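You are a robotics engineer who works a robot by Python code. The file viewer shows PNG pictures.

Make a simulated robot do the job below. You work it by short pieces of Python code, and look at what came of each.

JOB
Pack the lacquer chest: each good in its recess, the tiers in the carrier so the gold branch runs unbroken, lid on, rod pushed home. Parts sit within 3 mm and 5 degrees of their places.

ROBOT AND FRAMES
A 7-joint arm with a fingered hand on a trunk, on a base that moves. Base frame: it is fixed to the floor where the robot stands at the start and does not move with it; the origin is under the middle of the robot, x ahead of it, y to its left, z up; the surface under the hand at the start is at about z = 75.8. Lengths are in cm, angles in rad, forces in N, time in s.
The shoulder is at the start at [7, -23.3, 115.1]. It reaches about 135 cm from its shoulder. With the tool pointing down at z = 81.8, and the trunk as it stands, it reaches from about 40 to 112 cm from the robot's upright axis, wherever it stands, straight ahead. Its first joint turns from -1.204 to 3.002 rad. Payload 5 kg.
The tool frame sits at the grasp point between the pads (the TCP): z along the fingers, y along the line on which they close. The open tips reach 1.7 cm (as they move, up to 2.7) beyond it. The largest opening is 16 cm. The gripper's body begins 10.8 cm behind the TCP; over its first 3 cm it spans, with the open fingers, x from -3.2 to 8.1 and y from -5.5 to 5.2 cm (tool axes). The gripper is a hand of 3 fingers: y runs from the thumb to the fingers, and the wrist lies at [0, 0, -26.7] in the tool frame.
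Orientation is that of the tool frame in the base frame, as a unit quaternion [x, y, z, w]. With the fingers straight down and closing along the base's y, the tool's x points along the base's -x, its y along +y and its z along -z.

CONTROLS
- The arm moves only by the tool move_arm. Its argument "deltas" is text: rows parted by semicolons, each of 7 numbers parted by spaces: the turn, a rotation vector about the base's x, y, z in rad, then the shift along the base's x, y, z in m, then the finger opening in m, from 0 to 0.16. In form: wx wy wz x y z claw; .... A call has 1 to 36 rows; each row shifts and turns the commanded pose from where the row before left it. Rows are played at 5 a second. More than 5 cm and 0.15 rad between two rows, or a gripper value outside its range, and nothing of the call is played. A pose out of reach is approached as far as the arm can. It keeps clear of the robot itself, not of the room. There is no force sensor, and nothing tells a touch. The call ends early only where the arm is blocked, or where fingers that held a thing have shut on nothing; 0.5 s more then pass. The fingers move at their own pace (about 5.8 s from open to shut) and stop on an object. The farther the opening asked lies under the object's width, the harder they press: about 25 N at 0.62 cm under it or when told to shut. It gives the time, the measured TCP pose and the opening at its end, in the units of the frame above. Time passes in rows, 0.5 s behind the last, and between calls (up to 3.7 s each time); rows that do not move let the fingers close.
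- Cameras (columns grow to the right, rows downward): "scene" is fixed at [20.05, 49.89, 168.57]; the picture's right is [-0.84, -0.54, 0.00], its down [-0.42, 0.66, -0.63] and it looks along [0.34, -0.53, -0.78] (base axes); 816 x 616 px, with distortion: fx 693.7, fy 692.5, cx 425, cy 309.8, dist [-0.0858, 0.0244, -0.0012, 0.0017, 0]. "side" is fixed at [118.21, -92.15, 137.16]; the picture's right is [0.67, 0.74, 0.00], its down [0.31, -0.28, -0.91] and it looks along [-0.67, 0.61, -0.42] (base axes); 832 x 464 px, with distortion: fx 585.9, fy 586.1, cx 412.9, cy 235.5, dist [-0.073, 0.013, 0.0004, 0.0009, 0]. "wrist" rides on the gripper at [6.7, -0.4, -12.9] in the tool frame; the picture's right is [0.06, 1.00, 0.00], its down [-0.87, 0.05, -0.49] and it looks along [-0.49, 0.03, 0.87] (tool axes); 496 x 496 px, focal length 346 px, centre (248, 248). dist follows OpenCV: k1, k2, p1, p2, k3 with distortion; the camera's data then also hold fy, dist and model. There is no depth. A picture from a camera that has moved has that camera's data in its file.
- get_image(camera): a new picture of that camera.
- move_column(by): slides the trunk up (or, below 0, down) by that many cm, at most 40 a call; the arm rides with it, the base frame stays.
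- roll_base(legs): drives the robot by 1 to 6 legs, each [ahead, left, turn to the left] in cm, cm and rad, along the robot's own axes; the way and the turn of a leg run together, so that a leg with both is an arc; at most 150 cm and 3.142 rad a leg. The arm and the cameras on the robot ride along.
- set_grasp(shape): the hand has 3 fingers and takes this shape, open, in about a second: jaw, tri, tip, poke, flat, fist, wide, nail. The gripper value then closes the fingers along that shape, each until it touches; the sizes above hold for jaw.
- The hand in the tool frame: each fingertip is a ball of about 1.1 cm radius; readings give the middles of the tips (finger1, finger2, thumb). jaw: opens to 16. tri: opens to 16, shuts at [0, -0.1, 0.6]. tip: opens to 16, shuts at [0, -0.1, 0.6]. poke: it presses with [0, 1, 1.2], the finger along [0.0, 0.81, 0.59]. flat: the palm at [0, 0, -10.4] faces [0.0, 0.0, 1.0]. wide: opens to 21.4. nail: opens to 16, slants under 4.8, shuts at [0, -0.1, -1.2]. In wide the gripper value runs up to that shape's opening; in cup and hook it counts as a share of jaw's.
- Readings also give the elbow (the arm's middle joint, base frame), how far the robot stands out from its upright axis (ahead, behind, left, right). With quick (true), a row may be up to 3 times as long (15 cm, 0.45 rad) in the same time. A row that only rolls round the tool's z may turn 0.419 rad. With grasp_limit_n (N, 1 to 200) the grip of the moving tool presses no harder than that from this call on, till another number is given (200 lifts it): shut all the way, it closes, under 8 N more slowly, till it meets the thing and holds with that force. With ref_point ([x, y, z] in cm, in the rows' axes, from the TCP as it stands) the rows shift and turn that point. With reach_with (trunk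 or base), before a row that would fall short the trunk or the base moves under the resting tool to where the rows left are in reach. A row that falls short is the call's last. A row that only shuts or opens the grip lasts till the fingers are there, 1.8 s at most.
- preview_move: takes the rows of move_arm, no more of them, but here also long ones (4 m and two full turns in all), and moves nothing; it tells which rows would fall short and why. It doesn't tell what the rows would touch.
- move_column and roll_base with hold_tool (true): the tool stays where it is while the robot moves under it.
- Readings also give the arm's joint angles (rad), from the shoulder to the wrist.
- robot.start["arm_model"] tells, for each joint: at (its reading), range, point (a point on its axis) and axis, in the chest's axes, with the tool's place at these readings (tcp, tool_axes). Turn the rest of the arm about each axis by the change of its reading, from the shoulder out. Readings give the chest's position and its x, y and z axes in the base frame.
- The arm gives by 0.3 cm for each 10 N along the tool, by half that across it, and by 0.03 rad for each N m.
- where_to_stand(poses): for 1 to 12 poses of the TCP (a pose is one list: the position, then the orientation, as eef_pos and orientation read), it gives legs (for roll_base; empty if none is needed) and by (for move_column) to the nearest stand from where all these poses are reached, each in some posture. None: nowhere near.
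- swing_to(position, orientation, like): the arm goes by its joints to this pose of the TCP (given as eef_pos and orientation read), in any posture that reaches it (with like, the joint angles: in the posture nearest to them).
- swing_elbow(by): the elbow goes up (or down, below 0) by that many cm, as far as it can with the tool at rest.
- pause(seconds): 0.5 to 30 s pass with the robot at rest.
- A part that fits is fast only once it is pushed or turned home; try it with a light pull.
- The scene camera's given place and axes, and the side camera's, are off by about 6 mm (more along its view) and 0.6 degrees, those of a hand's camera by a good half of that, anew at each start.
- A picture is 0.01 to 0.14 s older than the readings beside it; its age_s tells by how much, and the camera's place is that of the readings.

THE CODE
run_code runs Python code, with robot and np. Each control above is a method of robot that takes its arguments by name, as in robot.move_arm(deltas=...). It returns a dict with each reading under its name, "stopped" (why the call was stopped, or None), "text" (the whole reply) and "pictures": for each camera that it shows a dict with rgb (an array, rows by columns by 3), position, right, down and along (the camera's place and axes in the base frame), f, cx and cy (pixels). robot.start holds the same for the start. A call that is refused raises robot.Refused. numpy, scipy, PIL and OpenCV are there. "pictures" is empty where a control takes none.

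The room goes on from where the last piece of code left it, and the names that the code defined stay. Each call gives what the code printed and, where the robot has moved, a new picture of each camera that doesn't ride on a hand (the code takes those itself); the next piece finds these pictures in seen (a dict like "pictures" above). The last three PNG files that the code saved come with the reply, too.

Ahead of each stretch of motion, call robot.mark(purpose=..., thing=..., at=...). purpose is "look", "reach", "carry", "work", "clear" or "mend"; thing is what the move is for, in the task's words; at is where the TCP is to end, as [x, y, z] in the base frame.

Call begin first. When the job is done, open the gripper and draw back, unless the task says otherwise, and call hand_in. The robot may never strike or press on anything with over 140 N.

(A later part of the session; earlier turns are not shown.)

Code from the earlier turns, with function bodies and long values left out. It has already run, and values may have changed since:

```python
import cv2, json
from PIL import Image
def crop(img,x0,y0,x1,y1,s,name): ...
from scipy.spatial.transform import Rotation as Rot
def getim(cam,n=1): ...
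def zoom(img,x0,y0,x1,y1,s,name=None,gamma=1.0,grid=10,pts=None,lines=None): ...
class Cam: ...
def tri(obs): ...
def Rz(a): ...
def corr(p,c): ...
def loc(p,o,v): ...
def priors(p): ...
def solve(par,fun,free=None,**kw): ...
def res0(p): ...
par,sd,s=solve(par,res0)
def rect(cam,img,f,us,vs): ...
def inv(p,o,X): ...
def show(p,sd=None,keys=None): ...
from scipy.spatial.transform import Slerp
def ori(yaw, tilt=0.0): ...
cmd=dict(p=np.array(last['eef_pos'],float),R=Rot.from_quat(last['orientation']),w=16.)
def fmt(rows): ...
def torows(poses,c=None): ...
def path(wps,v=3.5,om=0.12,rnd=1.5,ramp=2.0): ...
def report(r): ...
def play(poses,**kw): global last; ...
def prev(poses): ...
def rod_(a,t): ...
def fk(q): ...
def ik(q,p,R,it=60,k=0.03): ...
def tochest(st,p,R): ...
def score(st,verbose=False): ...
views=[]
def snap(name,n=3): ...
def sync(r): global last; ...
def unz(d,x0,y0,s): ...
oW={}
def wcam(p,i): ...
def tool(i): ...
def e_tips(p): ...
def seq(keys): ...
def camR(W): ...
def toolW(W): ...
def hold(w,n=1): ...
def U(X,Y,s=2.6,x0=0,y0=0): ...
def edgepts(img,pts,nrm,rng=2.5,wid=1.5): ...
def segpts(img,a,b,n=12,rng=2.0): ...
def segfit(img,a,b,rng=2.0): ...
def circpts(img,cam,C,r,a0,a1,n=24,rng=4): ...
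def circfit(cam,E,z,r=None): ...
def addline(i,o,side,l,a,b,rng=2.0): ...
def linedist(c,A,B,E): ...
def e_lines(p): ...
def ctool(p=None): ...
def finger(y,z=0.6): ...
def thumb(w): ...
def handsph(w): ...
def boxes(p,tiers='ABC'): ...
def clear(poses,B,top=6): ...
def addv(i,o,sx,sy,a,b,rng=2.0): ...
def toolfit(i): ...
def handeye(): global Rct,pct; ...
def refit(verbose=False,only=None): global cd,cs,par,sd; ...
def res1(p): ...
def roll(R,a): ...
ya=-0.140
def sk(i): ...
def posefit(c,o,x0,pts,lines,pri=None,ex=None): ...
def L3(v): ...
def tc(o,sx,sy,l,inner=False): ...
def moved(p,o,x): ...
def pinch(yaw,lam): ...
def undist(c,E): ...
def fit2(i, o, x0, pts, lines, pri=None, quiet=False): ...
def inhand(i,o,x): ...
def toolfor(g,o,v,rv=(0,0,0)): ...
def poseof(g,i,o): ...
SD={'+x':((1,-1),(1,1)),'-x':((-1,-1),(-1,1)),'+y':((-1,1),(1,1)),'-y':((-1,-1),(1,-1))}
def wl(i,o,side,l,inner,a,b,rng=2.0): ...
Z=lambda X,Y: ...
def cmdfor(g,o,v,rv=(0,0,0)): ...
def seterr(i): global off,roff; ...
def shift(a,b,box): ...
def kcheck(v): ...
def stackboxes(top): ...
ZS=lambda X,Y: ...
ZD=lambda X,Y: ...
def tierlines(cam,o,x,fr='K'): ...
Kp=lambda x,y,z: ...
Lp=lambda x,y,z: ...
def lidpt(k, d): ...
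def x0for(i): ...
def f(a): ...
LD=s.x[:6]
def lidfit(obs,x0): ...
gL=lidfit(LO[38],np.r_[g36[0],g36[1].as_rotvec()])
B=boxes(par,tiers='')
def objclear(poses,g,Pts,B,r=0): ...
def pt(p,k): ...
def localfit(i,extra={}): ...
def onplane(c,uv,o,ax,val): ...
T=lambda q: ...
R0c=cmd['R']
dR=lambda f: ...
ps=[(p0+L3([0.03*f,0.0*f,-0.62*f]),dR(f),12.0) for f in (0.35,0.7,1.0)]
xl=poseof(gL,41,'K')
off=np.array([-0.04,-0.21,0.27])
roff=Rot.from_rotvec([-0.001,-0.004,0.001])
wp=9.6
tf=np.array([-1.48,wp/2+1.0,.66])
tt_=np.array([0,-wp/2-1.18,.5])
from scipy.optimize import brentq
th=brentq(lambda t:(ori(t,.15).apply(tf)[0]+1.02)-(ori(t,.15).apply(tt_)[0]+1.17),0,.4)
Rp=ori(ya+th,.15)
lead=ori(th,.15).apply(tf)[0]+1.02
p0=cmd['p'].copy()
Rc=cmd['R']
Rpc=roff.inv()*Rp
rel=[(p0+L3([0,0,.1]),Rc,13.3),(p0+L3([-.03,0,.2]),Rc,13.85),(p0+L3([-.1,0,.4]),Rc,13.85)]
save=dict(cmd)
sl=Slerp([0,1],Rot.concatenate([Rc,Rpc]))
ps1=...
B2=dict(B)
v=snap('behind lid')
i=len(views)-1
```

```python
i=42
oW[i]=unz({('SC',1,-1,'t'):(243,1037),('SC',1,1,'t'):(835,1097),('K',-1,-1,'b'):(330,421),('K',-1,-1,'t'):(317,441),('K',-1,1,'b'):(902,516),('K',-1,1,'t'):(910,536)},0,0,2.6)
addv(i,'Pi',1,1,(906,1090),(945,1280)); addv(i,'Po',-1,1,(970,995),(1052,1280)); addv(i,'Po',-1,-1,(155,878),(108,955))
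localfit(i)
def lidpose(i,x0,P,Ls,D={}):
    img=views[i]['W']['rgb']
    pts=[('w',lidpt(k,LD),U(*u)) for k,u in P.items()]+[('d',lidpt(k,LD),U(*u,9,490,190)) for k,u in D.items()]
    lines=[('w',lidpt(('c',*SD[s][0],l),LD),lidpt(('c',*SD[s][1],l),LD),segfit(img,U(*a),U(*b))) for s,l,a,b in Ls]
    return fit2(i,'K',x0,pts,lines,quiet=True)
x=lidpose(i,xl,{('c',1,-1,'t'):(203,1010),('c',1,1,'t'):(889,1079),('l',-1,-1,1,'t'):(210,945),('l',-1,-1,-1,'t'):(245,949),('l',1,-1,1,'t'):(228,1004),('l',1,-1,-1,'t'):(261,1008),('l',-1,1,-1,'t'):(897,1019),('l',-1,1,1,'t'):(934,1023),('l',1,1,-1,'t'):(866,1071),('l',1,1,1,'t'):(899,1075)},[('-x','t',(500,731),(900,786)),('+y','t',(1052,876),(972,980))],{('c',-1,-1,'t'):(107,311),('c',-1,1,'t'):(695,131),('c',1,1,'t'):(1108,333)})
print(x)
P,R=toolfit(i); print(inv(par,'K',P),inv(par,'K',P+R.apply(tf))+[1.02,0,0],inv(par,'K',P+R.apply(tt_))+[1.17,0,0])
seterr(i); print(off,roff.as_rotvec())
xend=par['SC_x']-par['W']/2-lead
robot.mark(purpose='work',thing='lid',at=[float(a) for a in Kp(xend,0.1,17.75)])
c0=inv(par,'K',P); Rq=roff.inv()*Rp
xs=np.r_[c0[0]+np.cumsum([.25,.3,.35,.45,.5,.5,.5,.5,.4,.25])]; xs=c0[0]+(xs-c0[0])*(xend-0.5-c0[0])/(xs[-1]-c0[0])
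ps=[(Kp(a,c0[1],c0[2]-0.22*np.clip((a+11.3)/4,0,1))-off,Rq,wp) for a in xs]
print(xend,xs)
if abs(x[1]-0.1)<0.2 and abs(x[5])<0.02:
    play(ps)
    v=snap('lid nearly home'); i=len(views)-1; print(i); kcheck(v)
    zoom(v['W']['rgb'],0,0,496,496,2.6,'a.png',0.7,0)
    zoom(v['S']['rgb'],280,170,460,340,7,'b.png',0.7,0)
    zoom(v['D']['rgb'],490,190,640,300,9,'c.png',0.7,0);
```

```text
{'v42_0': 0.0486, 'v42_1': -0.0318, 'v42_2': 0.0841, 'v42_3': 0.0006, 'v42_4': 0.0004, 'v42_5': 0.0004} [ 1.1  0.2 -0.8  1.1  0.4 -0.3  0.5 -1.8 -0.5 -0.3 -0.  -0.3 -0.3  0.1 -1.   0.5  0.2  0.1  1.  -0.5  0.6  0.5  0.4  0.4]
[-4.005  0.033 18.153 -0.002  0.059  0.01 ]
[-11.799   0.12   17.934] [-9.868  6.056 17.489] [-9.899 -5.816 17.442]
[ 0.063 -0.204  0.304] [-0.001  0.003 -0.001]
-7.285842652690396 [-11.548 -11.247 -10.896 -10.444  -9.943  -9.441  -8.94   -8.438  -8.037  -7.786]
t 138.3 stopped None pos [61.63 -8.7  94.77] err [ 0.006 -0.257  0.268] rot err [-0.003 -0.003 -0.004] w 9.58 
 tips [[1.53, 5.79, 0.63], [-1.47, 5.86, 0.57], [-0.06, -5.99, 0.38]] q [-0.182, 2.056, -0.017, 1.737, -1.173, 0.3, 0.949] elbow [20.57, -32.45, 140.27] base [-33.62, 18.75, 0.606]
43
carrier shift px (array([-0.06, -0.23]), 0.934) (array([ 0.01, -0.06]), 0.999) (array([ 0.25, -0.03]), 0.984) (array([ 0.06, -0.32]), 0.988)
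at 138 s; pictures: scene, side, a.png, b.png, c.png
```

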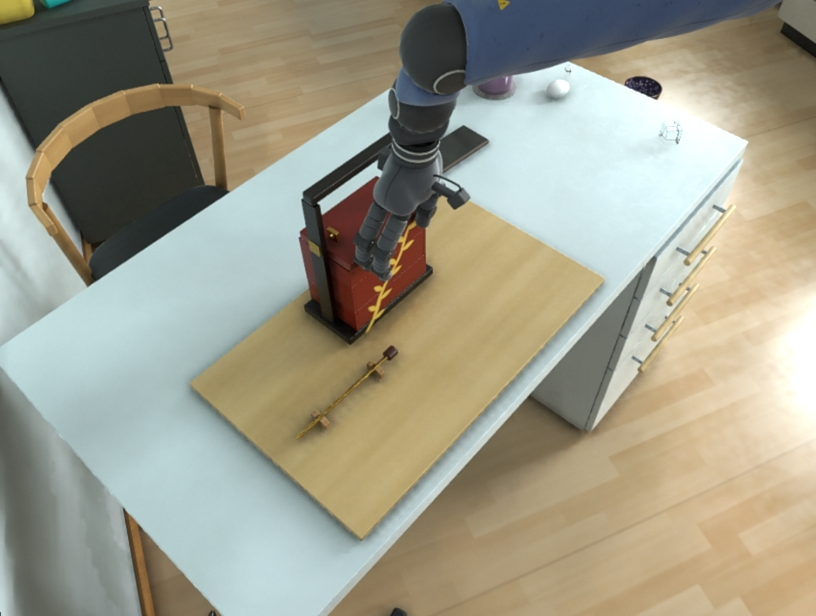

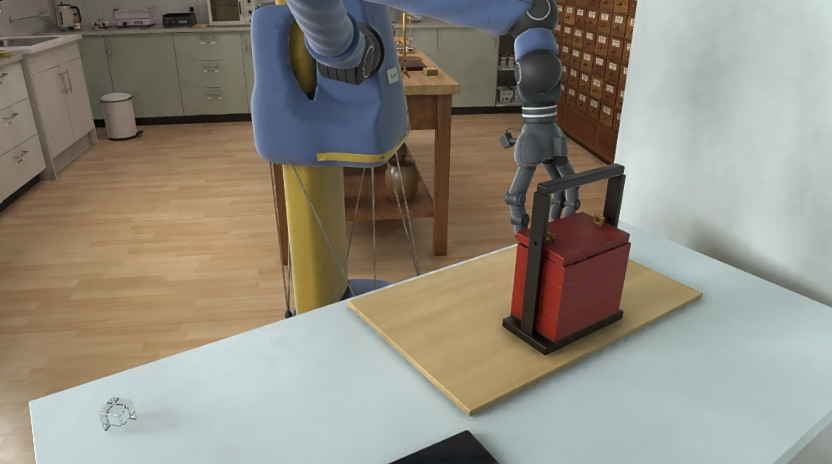

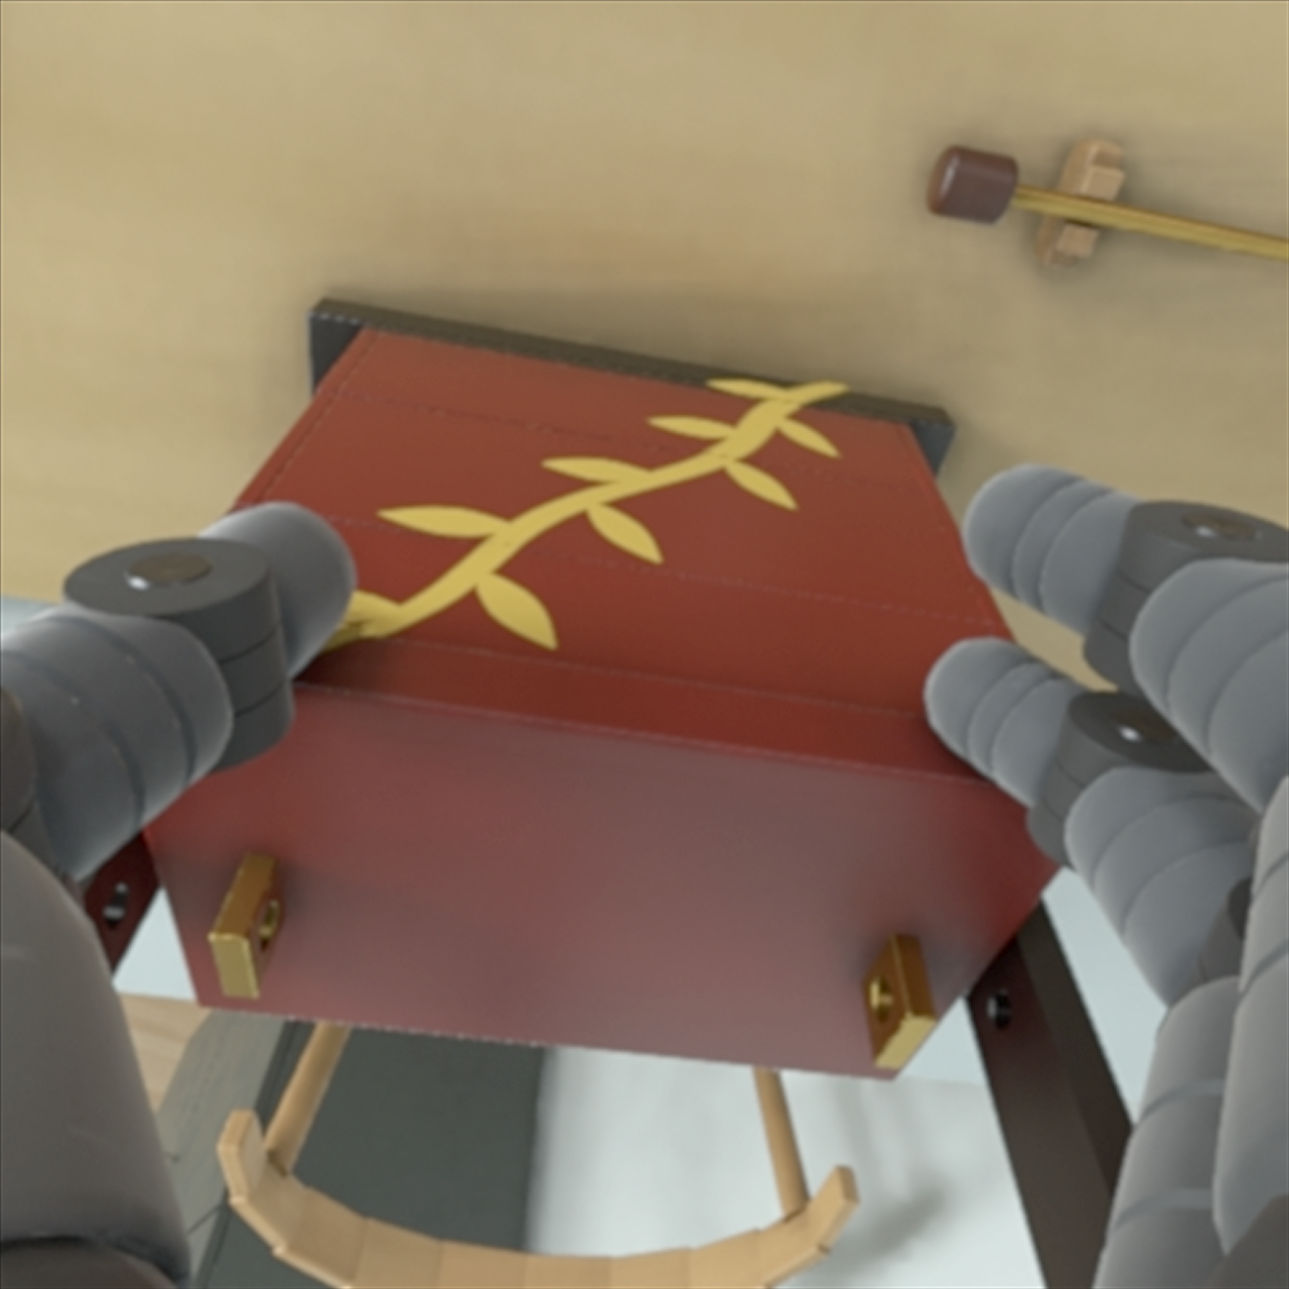

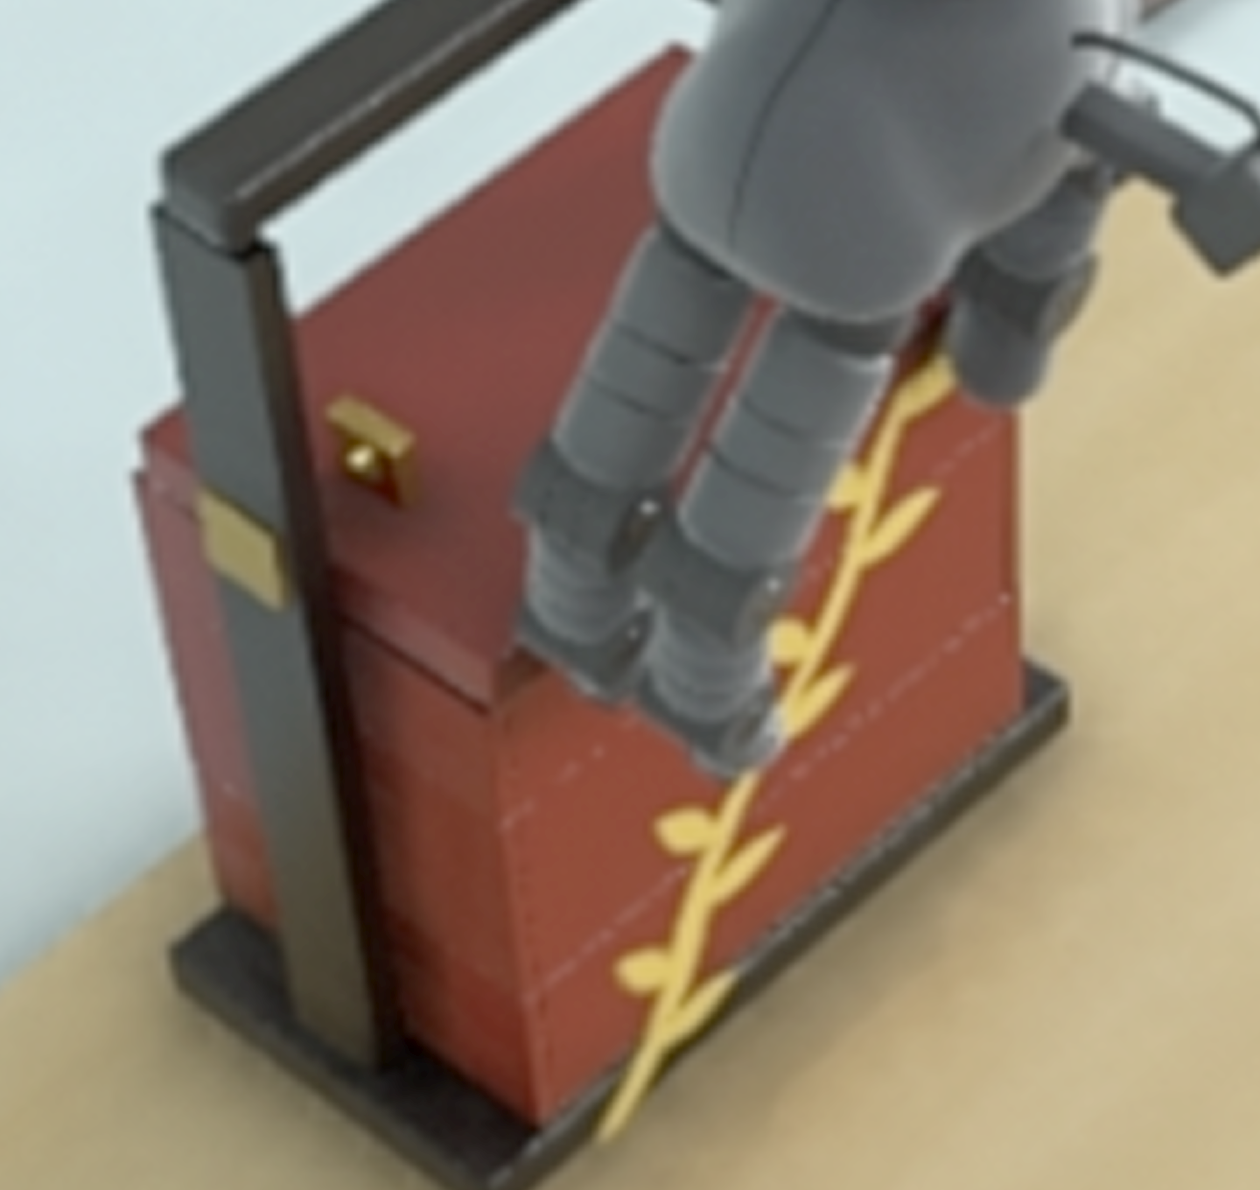

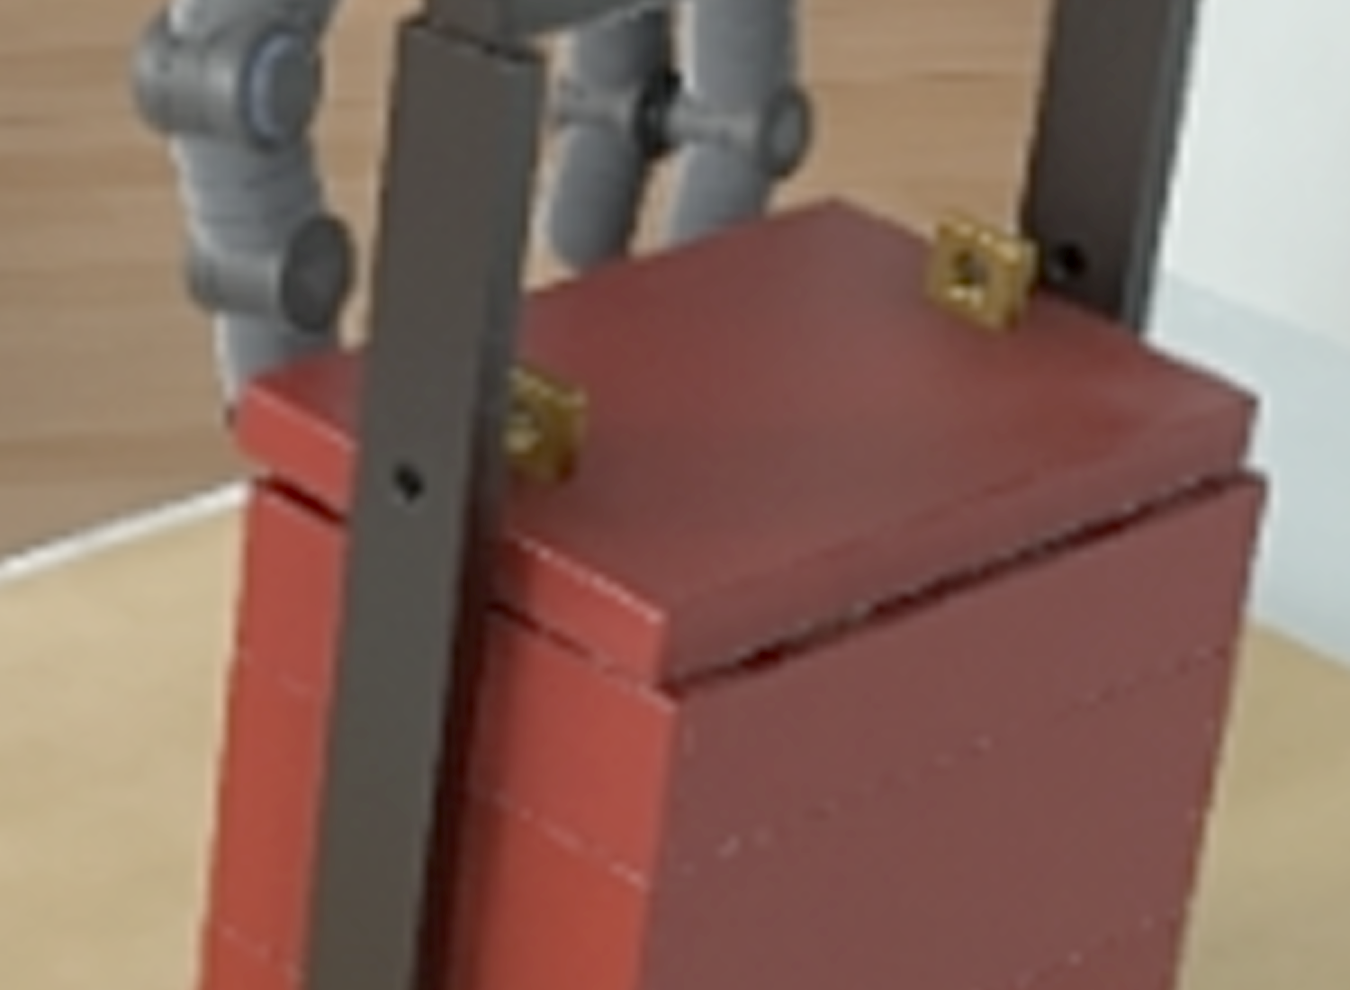

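```python
i=43
oW[i]=unz({('K',-1,-1,'b'):(323,298),('K',-1,-1,'t'):(308,313),('K',-1,1,'b'):(945,408),('K',-1,1,'t'):(957,426)},0,0,2.6)
addv(i,'Pi',1,1,(969,1005),(1043,1280)); addv(i,'Po',-1,1,(1043,902),(1130,1125)); addv(i,'Pi',1,-1,(158,895),(117,970))
localfit(i)
x=lidpose(i,[-.4,.1,17.8,0,.04,0],{('c',1,-1,'t'):(198,1005),('c',1,1,'t'):(895,1081),('l',-1,-1,1,'t'):(207,934),('l',-1,-1,-1,'t'):(243,938),('l',1,-1,1,'t'):(224,995),('l',1,-1,-1,'t'):(257,998),('l',-1,1,-1,'t'):(903,1014),('l',-1,1,1,'t'):(938,1018),('l',1,1,-1,'t'):(872,1065),('l',1,1,1,'t'):(903,1069)},[('-x','t',(400,699),(900,768)),('+y','t',(965,996),(940,1026)),('-y','t',(163,893),(195,995)),('+x','t',(560,1046),(880,1080))],{('c',-1,-1,'t'):(238,388),('c',-1,1,'t'):(835,196),('c',1,1,'t'):(1260,402),('c',1,-1,'t'):(667,620)})
print(x, par['SC_x'],par['SC_y'])
P,R=toolfit(i); print(inv(par,'K',P),inv(par,'K',P+R.apply(tf))+[1.02,0,0],inv(par,'K',P+R.apply(tt_))+[1.17,0,0])
print('plug centre',x[:3]+Rot.from_rotvec(x[3:]).apply([0,0,-1.7]))
```

```text
{'v43_0': 0.0536, 'v43_1': 0.0813, 'v43_2': 0.0678, 'v43_3': -0.0004, 'v43_4': -0.0001, 'v43_5': -0.0002} [-0.4 -0.4 -0.1 -0.5  0.1  0.5 -0.5  0.6 -0.6  0.1  0.3  0.1  0.5  0.2  1.1  1.2  0.4 -0.3 -0.1 -0.2]
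[-0.281  0.066 17.988  0.001  0.041  0.004] 0.07908555617207182 0.10803666364132818
[-7.754  0.155 17.655] [-5.819  6.092 17.221] [-5.849 -5.781 17.172]
plug centre [-0.351  0.068 16.29 ]
at 138 s; pictures: none, as the robot has not moved
```

```python
p0=cmd['p'].copy(); Rq=cmd['R']
ps=[(p0+L3([a,0.01,b]),Rq,wp) for a,b in ((.17,0),(.33,-.03),(.46,-.12))]
play(ps)
v=snap('lid home'); i=len(views)-1; print(i); kcheck(v)
zoom(v['W']['rgb'],0,0,496,496,2.6,'a.png',0.7,0)
zoom(v['S']['rgb'],280,170,460,340,7,'b.png',0.7,0)
zoom(v['D']['rgb'],490,190,640,300,9,'c.png',0.7,0);
```

```text
t 139.2 stopped None pos [62.06 -8.58 94.6 ] err [-0.021 -0.083  0.218] rot err [-0.003 -0.003 -0.002] w 9.58 
 tips [[1.53, 5.79, 0.63], [-1.47, 5.86, 0.57], [-0.06, -5.99, 0.38]] q [-0.192, 2.058, -0.012, 1.726, -1.169, 0.304, 0.942] elbow [21.0, -31.65, 140.06] base [-33.62, 18.75, 0.606]
44
carrier shift px (array([-0.  , -0.29]), 0.891) (array([ 0.02, -0.07]), 0.999) (array([ 0.25, -0.03]), 0.984) (array([ 0.05, -0.34]), 0.988)
at 139 s; pictures: scene, side, a.png, b.png, c.png
```

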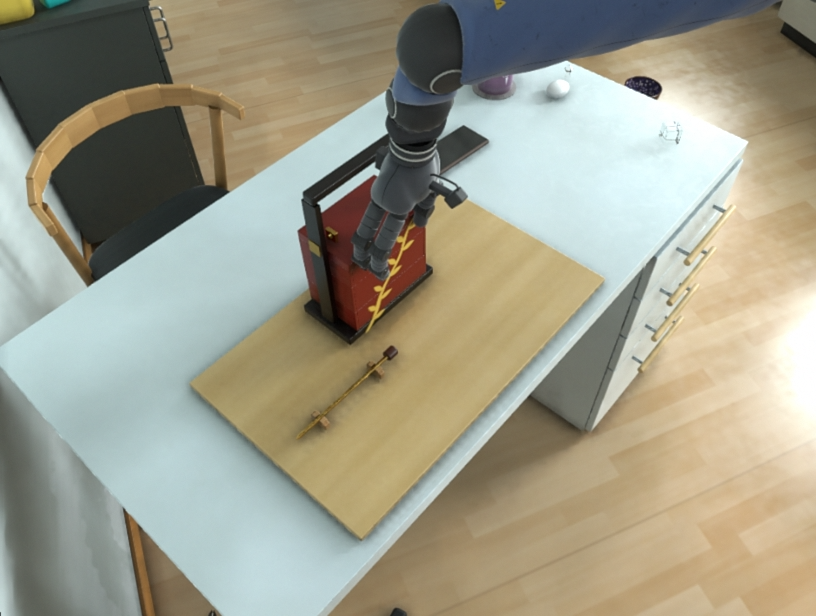

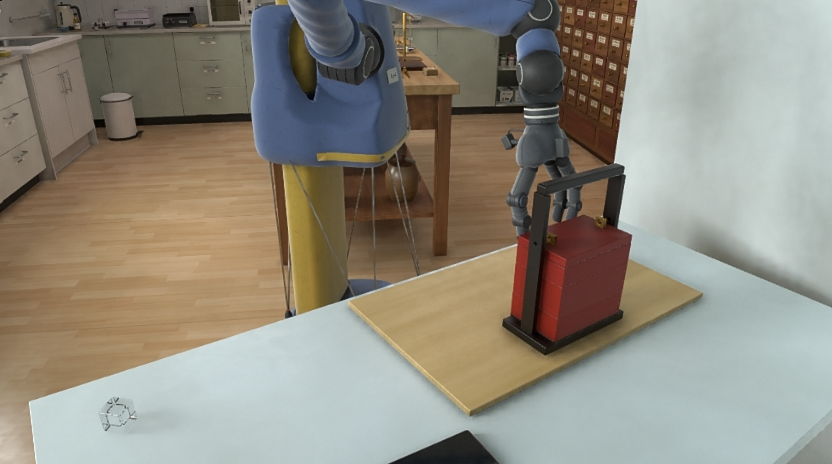

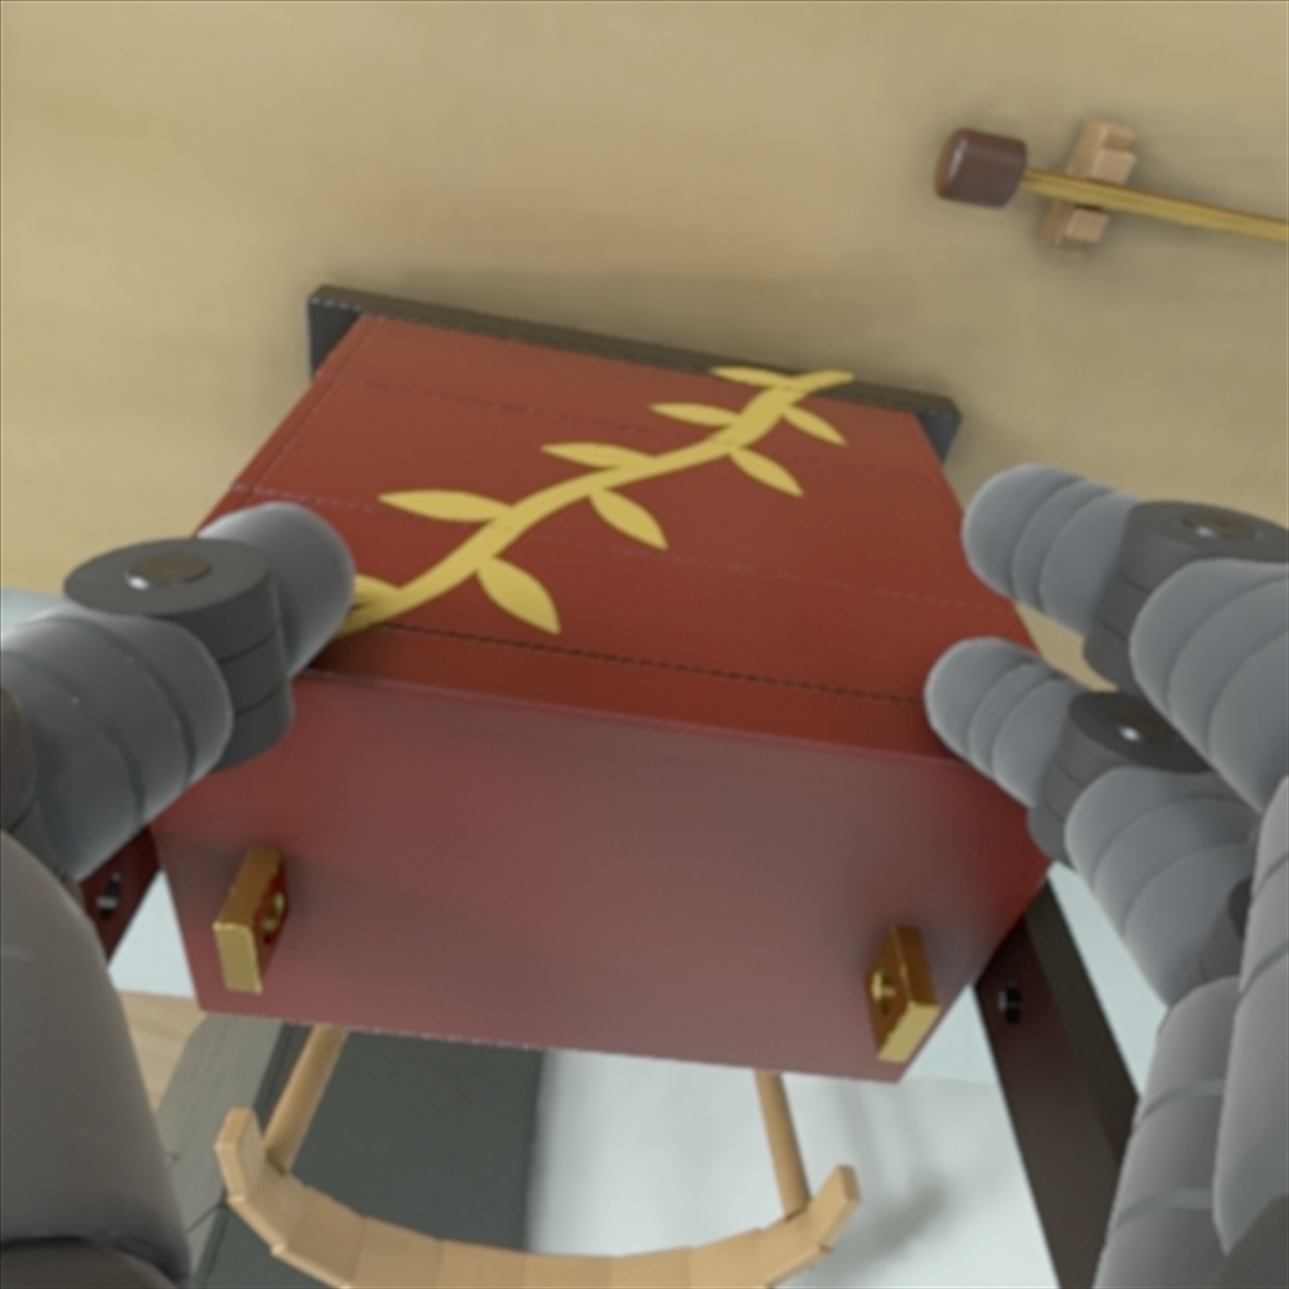

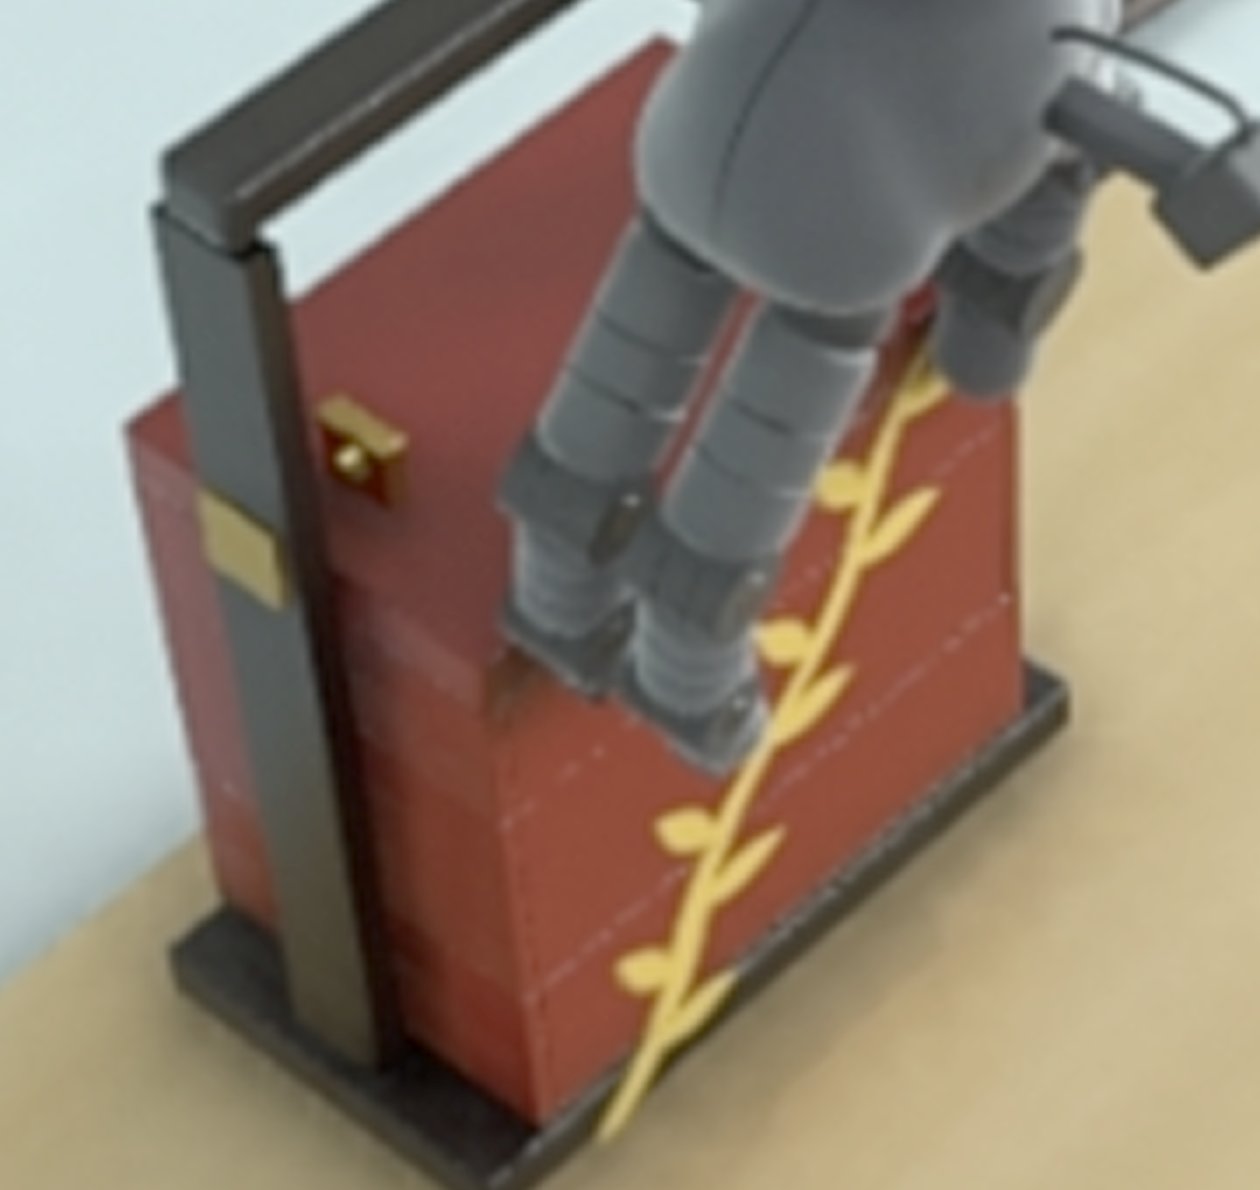

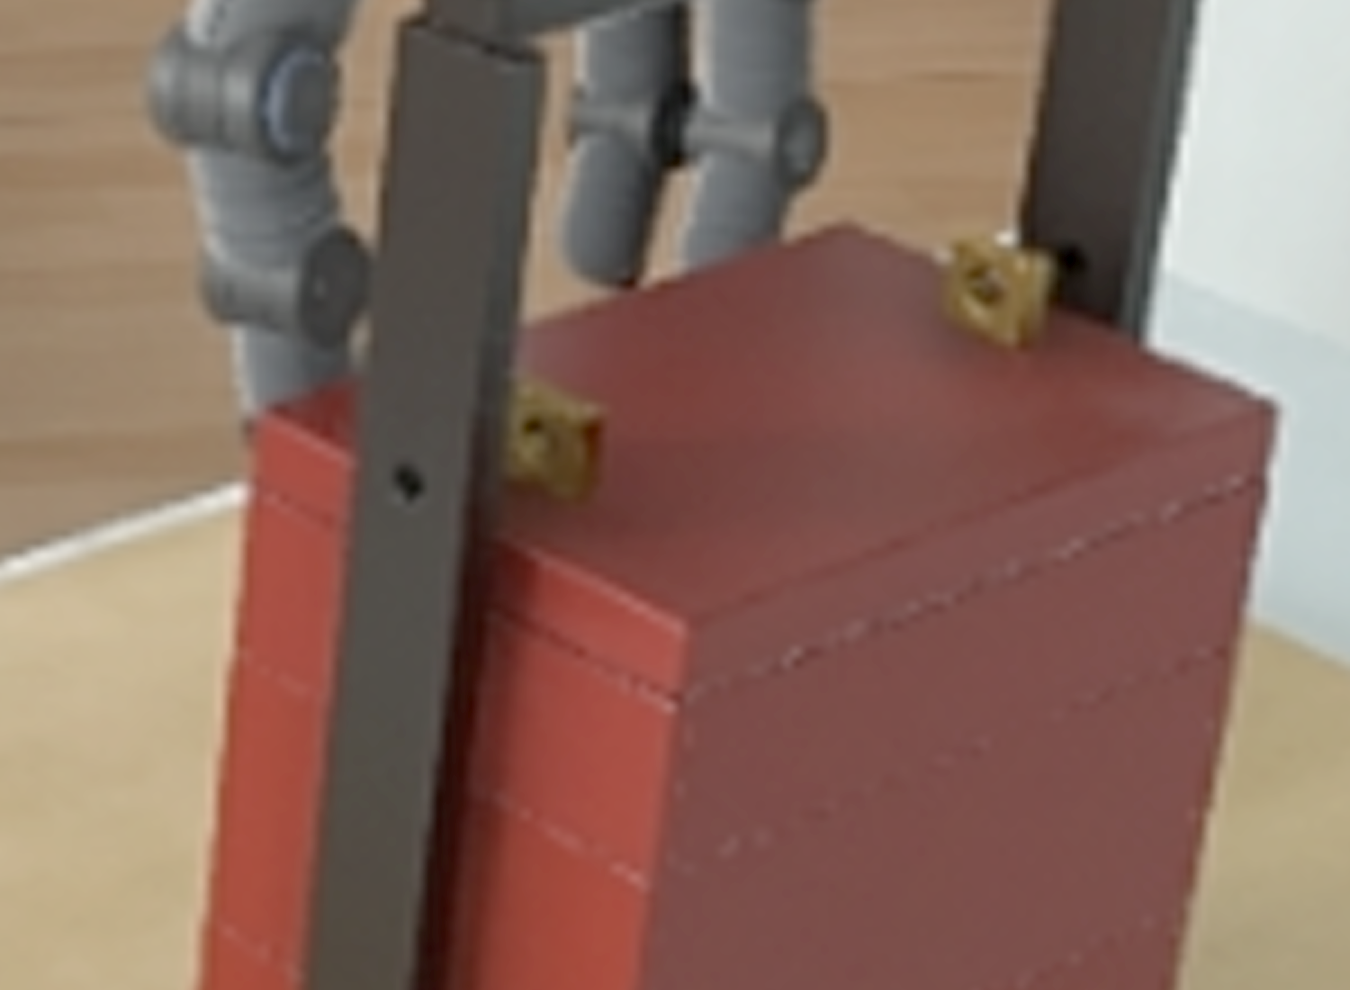

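```python
i=44
oW[i]=unz({('K',-1,-1,'b'):(322,284),('K',-1,-1,'t'):(306,298),('K',-1,1,'b'):(951,397),('K',-1,1,'t'):(963,414)},0,0,2.6)
addv(i,'Pi',1,1,(976,998),(1057,1280)); addv(i,'Po',-1,1,(1050,888),(1136,1090)); addv(i,'Pi',1,-1,(158,878),(111,960))
localfit(i)
xL=lidpose(i,[.1,.1,17.7,0,0,0],{('c',1,-1,'t'):(198,1010),('c',1,1,'t'):(898,1083),('l',-1,-1,1,'t'):(212,922),('l',-1,-1,-1,'t'):(248,926),('l',1,-1,1,'t'):(227,988),('l',1,-1,-1,'t'):(261,991),('l',-1,1,-1,'t'):(905,1004),('l',-1,1,1,'t'):(941,1008),('l',1,1,-1,'t'):(875,1058),('l',1,1,1,'t'):(906,1062)},[('-x','t',(400,682),(900,750)),('+y','t',(972,990),(942,1027)),('-y','t',(164,878),(193,990)),('+x','t',(560,1049),(880,1082))],{('c',-1,-1,'t'):(256,419),('c',-1,1,'t'):(850,221),('c',1,1,'t'):(1281,408),('c',1,-1,'t'):(690,632)})
print(xL)
ims=[]
for j in (44,43,42,33):
    c=wcam(par,j)
    for sy in(-1,1):
        u=c.proj(Kp(0.03,sy*8.814,18.72))
        if 12<u[0]<484 and 12<u[1]<484:
            P=[c.proj(Kp(0.03+.4*np.cos(a),sy*8.814,18.72+.4*np.sin(a))) for a in np.arange(0,6.28,.785)]
            x0,y0=int(u[0]-16),int(u[1]-16)
            im=zoom(views[j]['W']['rgb'],x0,y0,x0+32,y0+32,12,None,0.5,10,pts=P); cv2.putText(im,f'{j} {sy}',(200,370),0,0.8,(255,255,255),2); ims.append(im)
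c=wcam(par,44)
for sy in(-1,1):
    H=xL[:3]+[0,sy*6.03,0.9]; u=c.proj(Kp(*H)); P=[c.proj(Kp(*(H+[.45*np.cos(a),0,.45*np.sin(a)]))) for a in np.arange(0,6.28,.785)]
    x0,y0=int(u[0]-16),int(u[1]-16); ims.append(zoom(views[44]['W']['rgb'],x0,y0,x0+32,y0+32,12,None,0.7,10,pts=P))
while len(ims)%3: ims.append(ims[0]*0)
Image.fromarray(np.vstack([np.hstack(ims[k:k+3]) for k in range(0,len(ims),3)])).save('a.png')
zoom(views[44]['S']['rgb'],290,335,410,445,10,'b.png',0.8,10)
a_=zoom(views[39]['W']['rgb'],335,15,496,85,8,None,0.8,10); b_=zoom(views[42]['W']['rgb'],335,100,496,170,8,None,0.8,10); c_=zoom(views[44]['W']['rgb'],335,35,496,105,8,None,0.8,10)
Image.fromarray(np.vstack([a_,b_,c_])).save('c.png')
```

```text
{'v44_0': -0.0002, 'v44_1': 0.1389, 'v44_2': 0.0255, 'v44_3': -0.0014, 'v44_4': -0.0002, 'v44_5': -0.0} [-0.6 -0.1  0.2  0.2  0.1  0.5 -0.3  1.1 -0.5  0.2  0.5  0.2  0.1 -0.2  0.3  2.  -0.2 -1.2 -0.2 -0. ]
[ 0.143  0.107 17.752  0.002  0.003  0.006]
at 139 s; pictures: a.png, b.png, c.png
```

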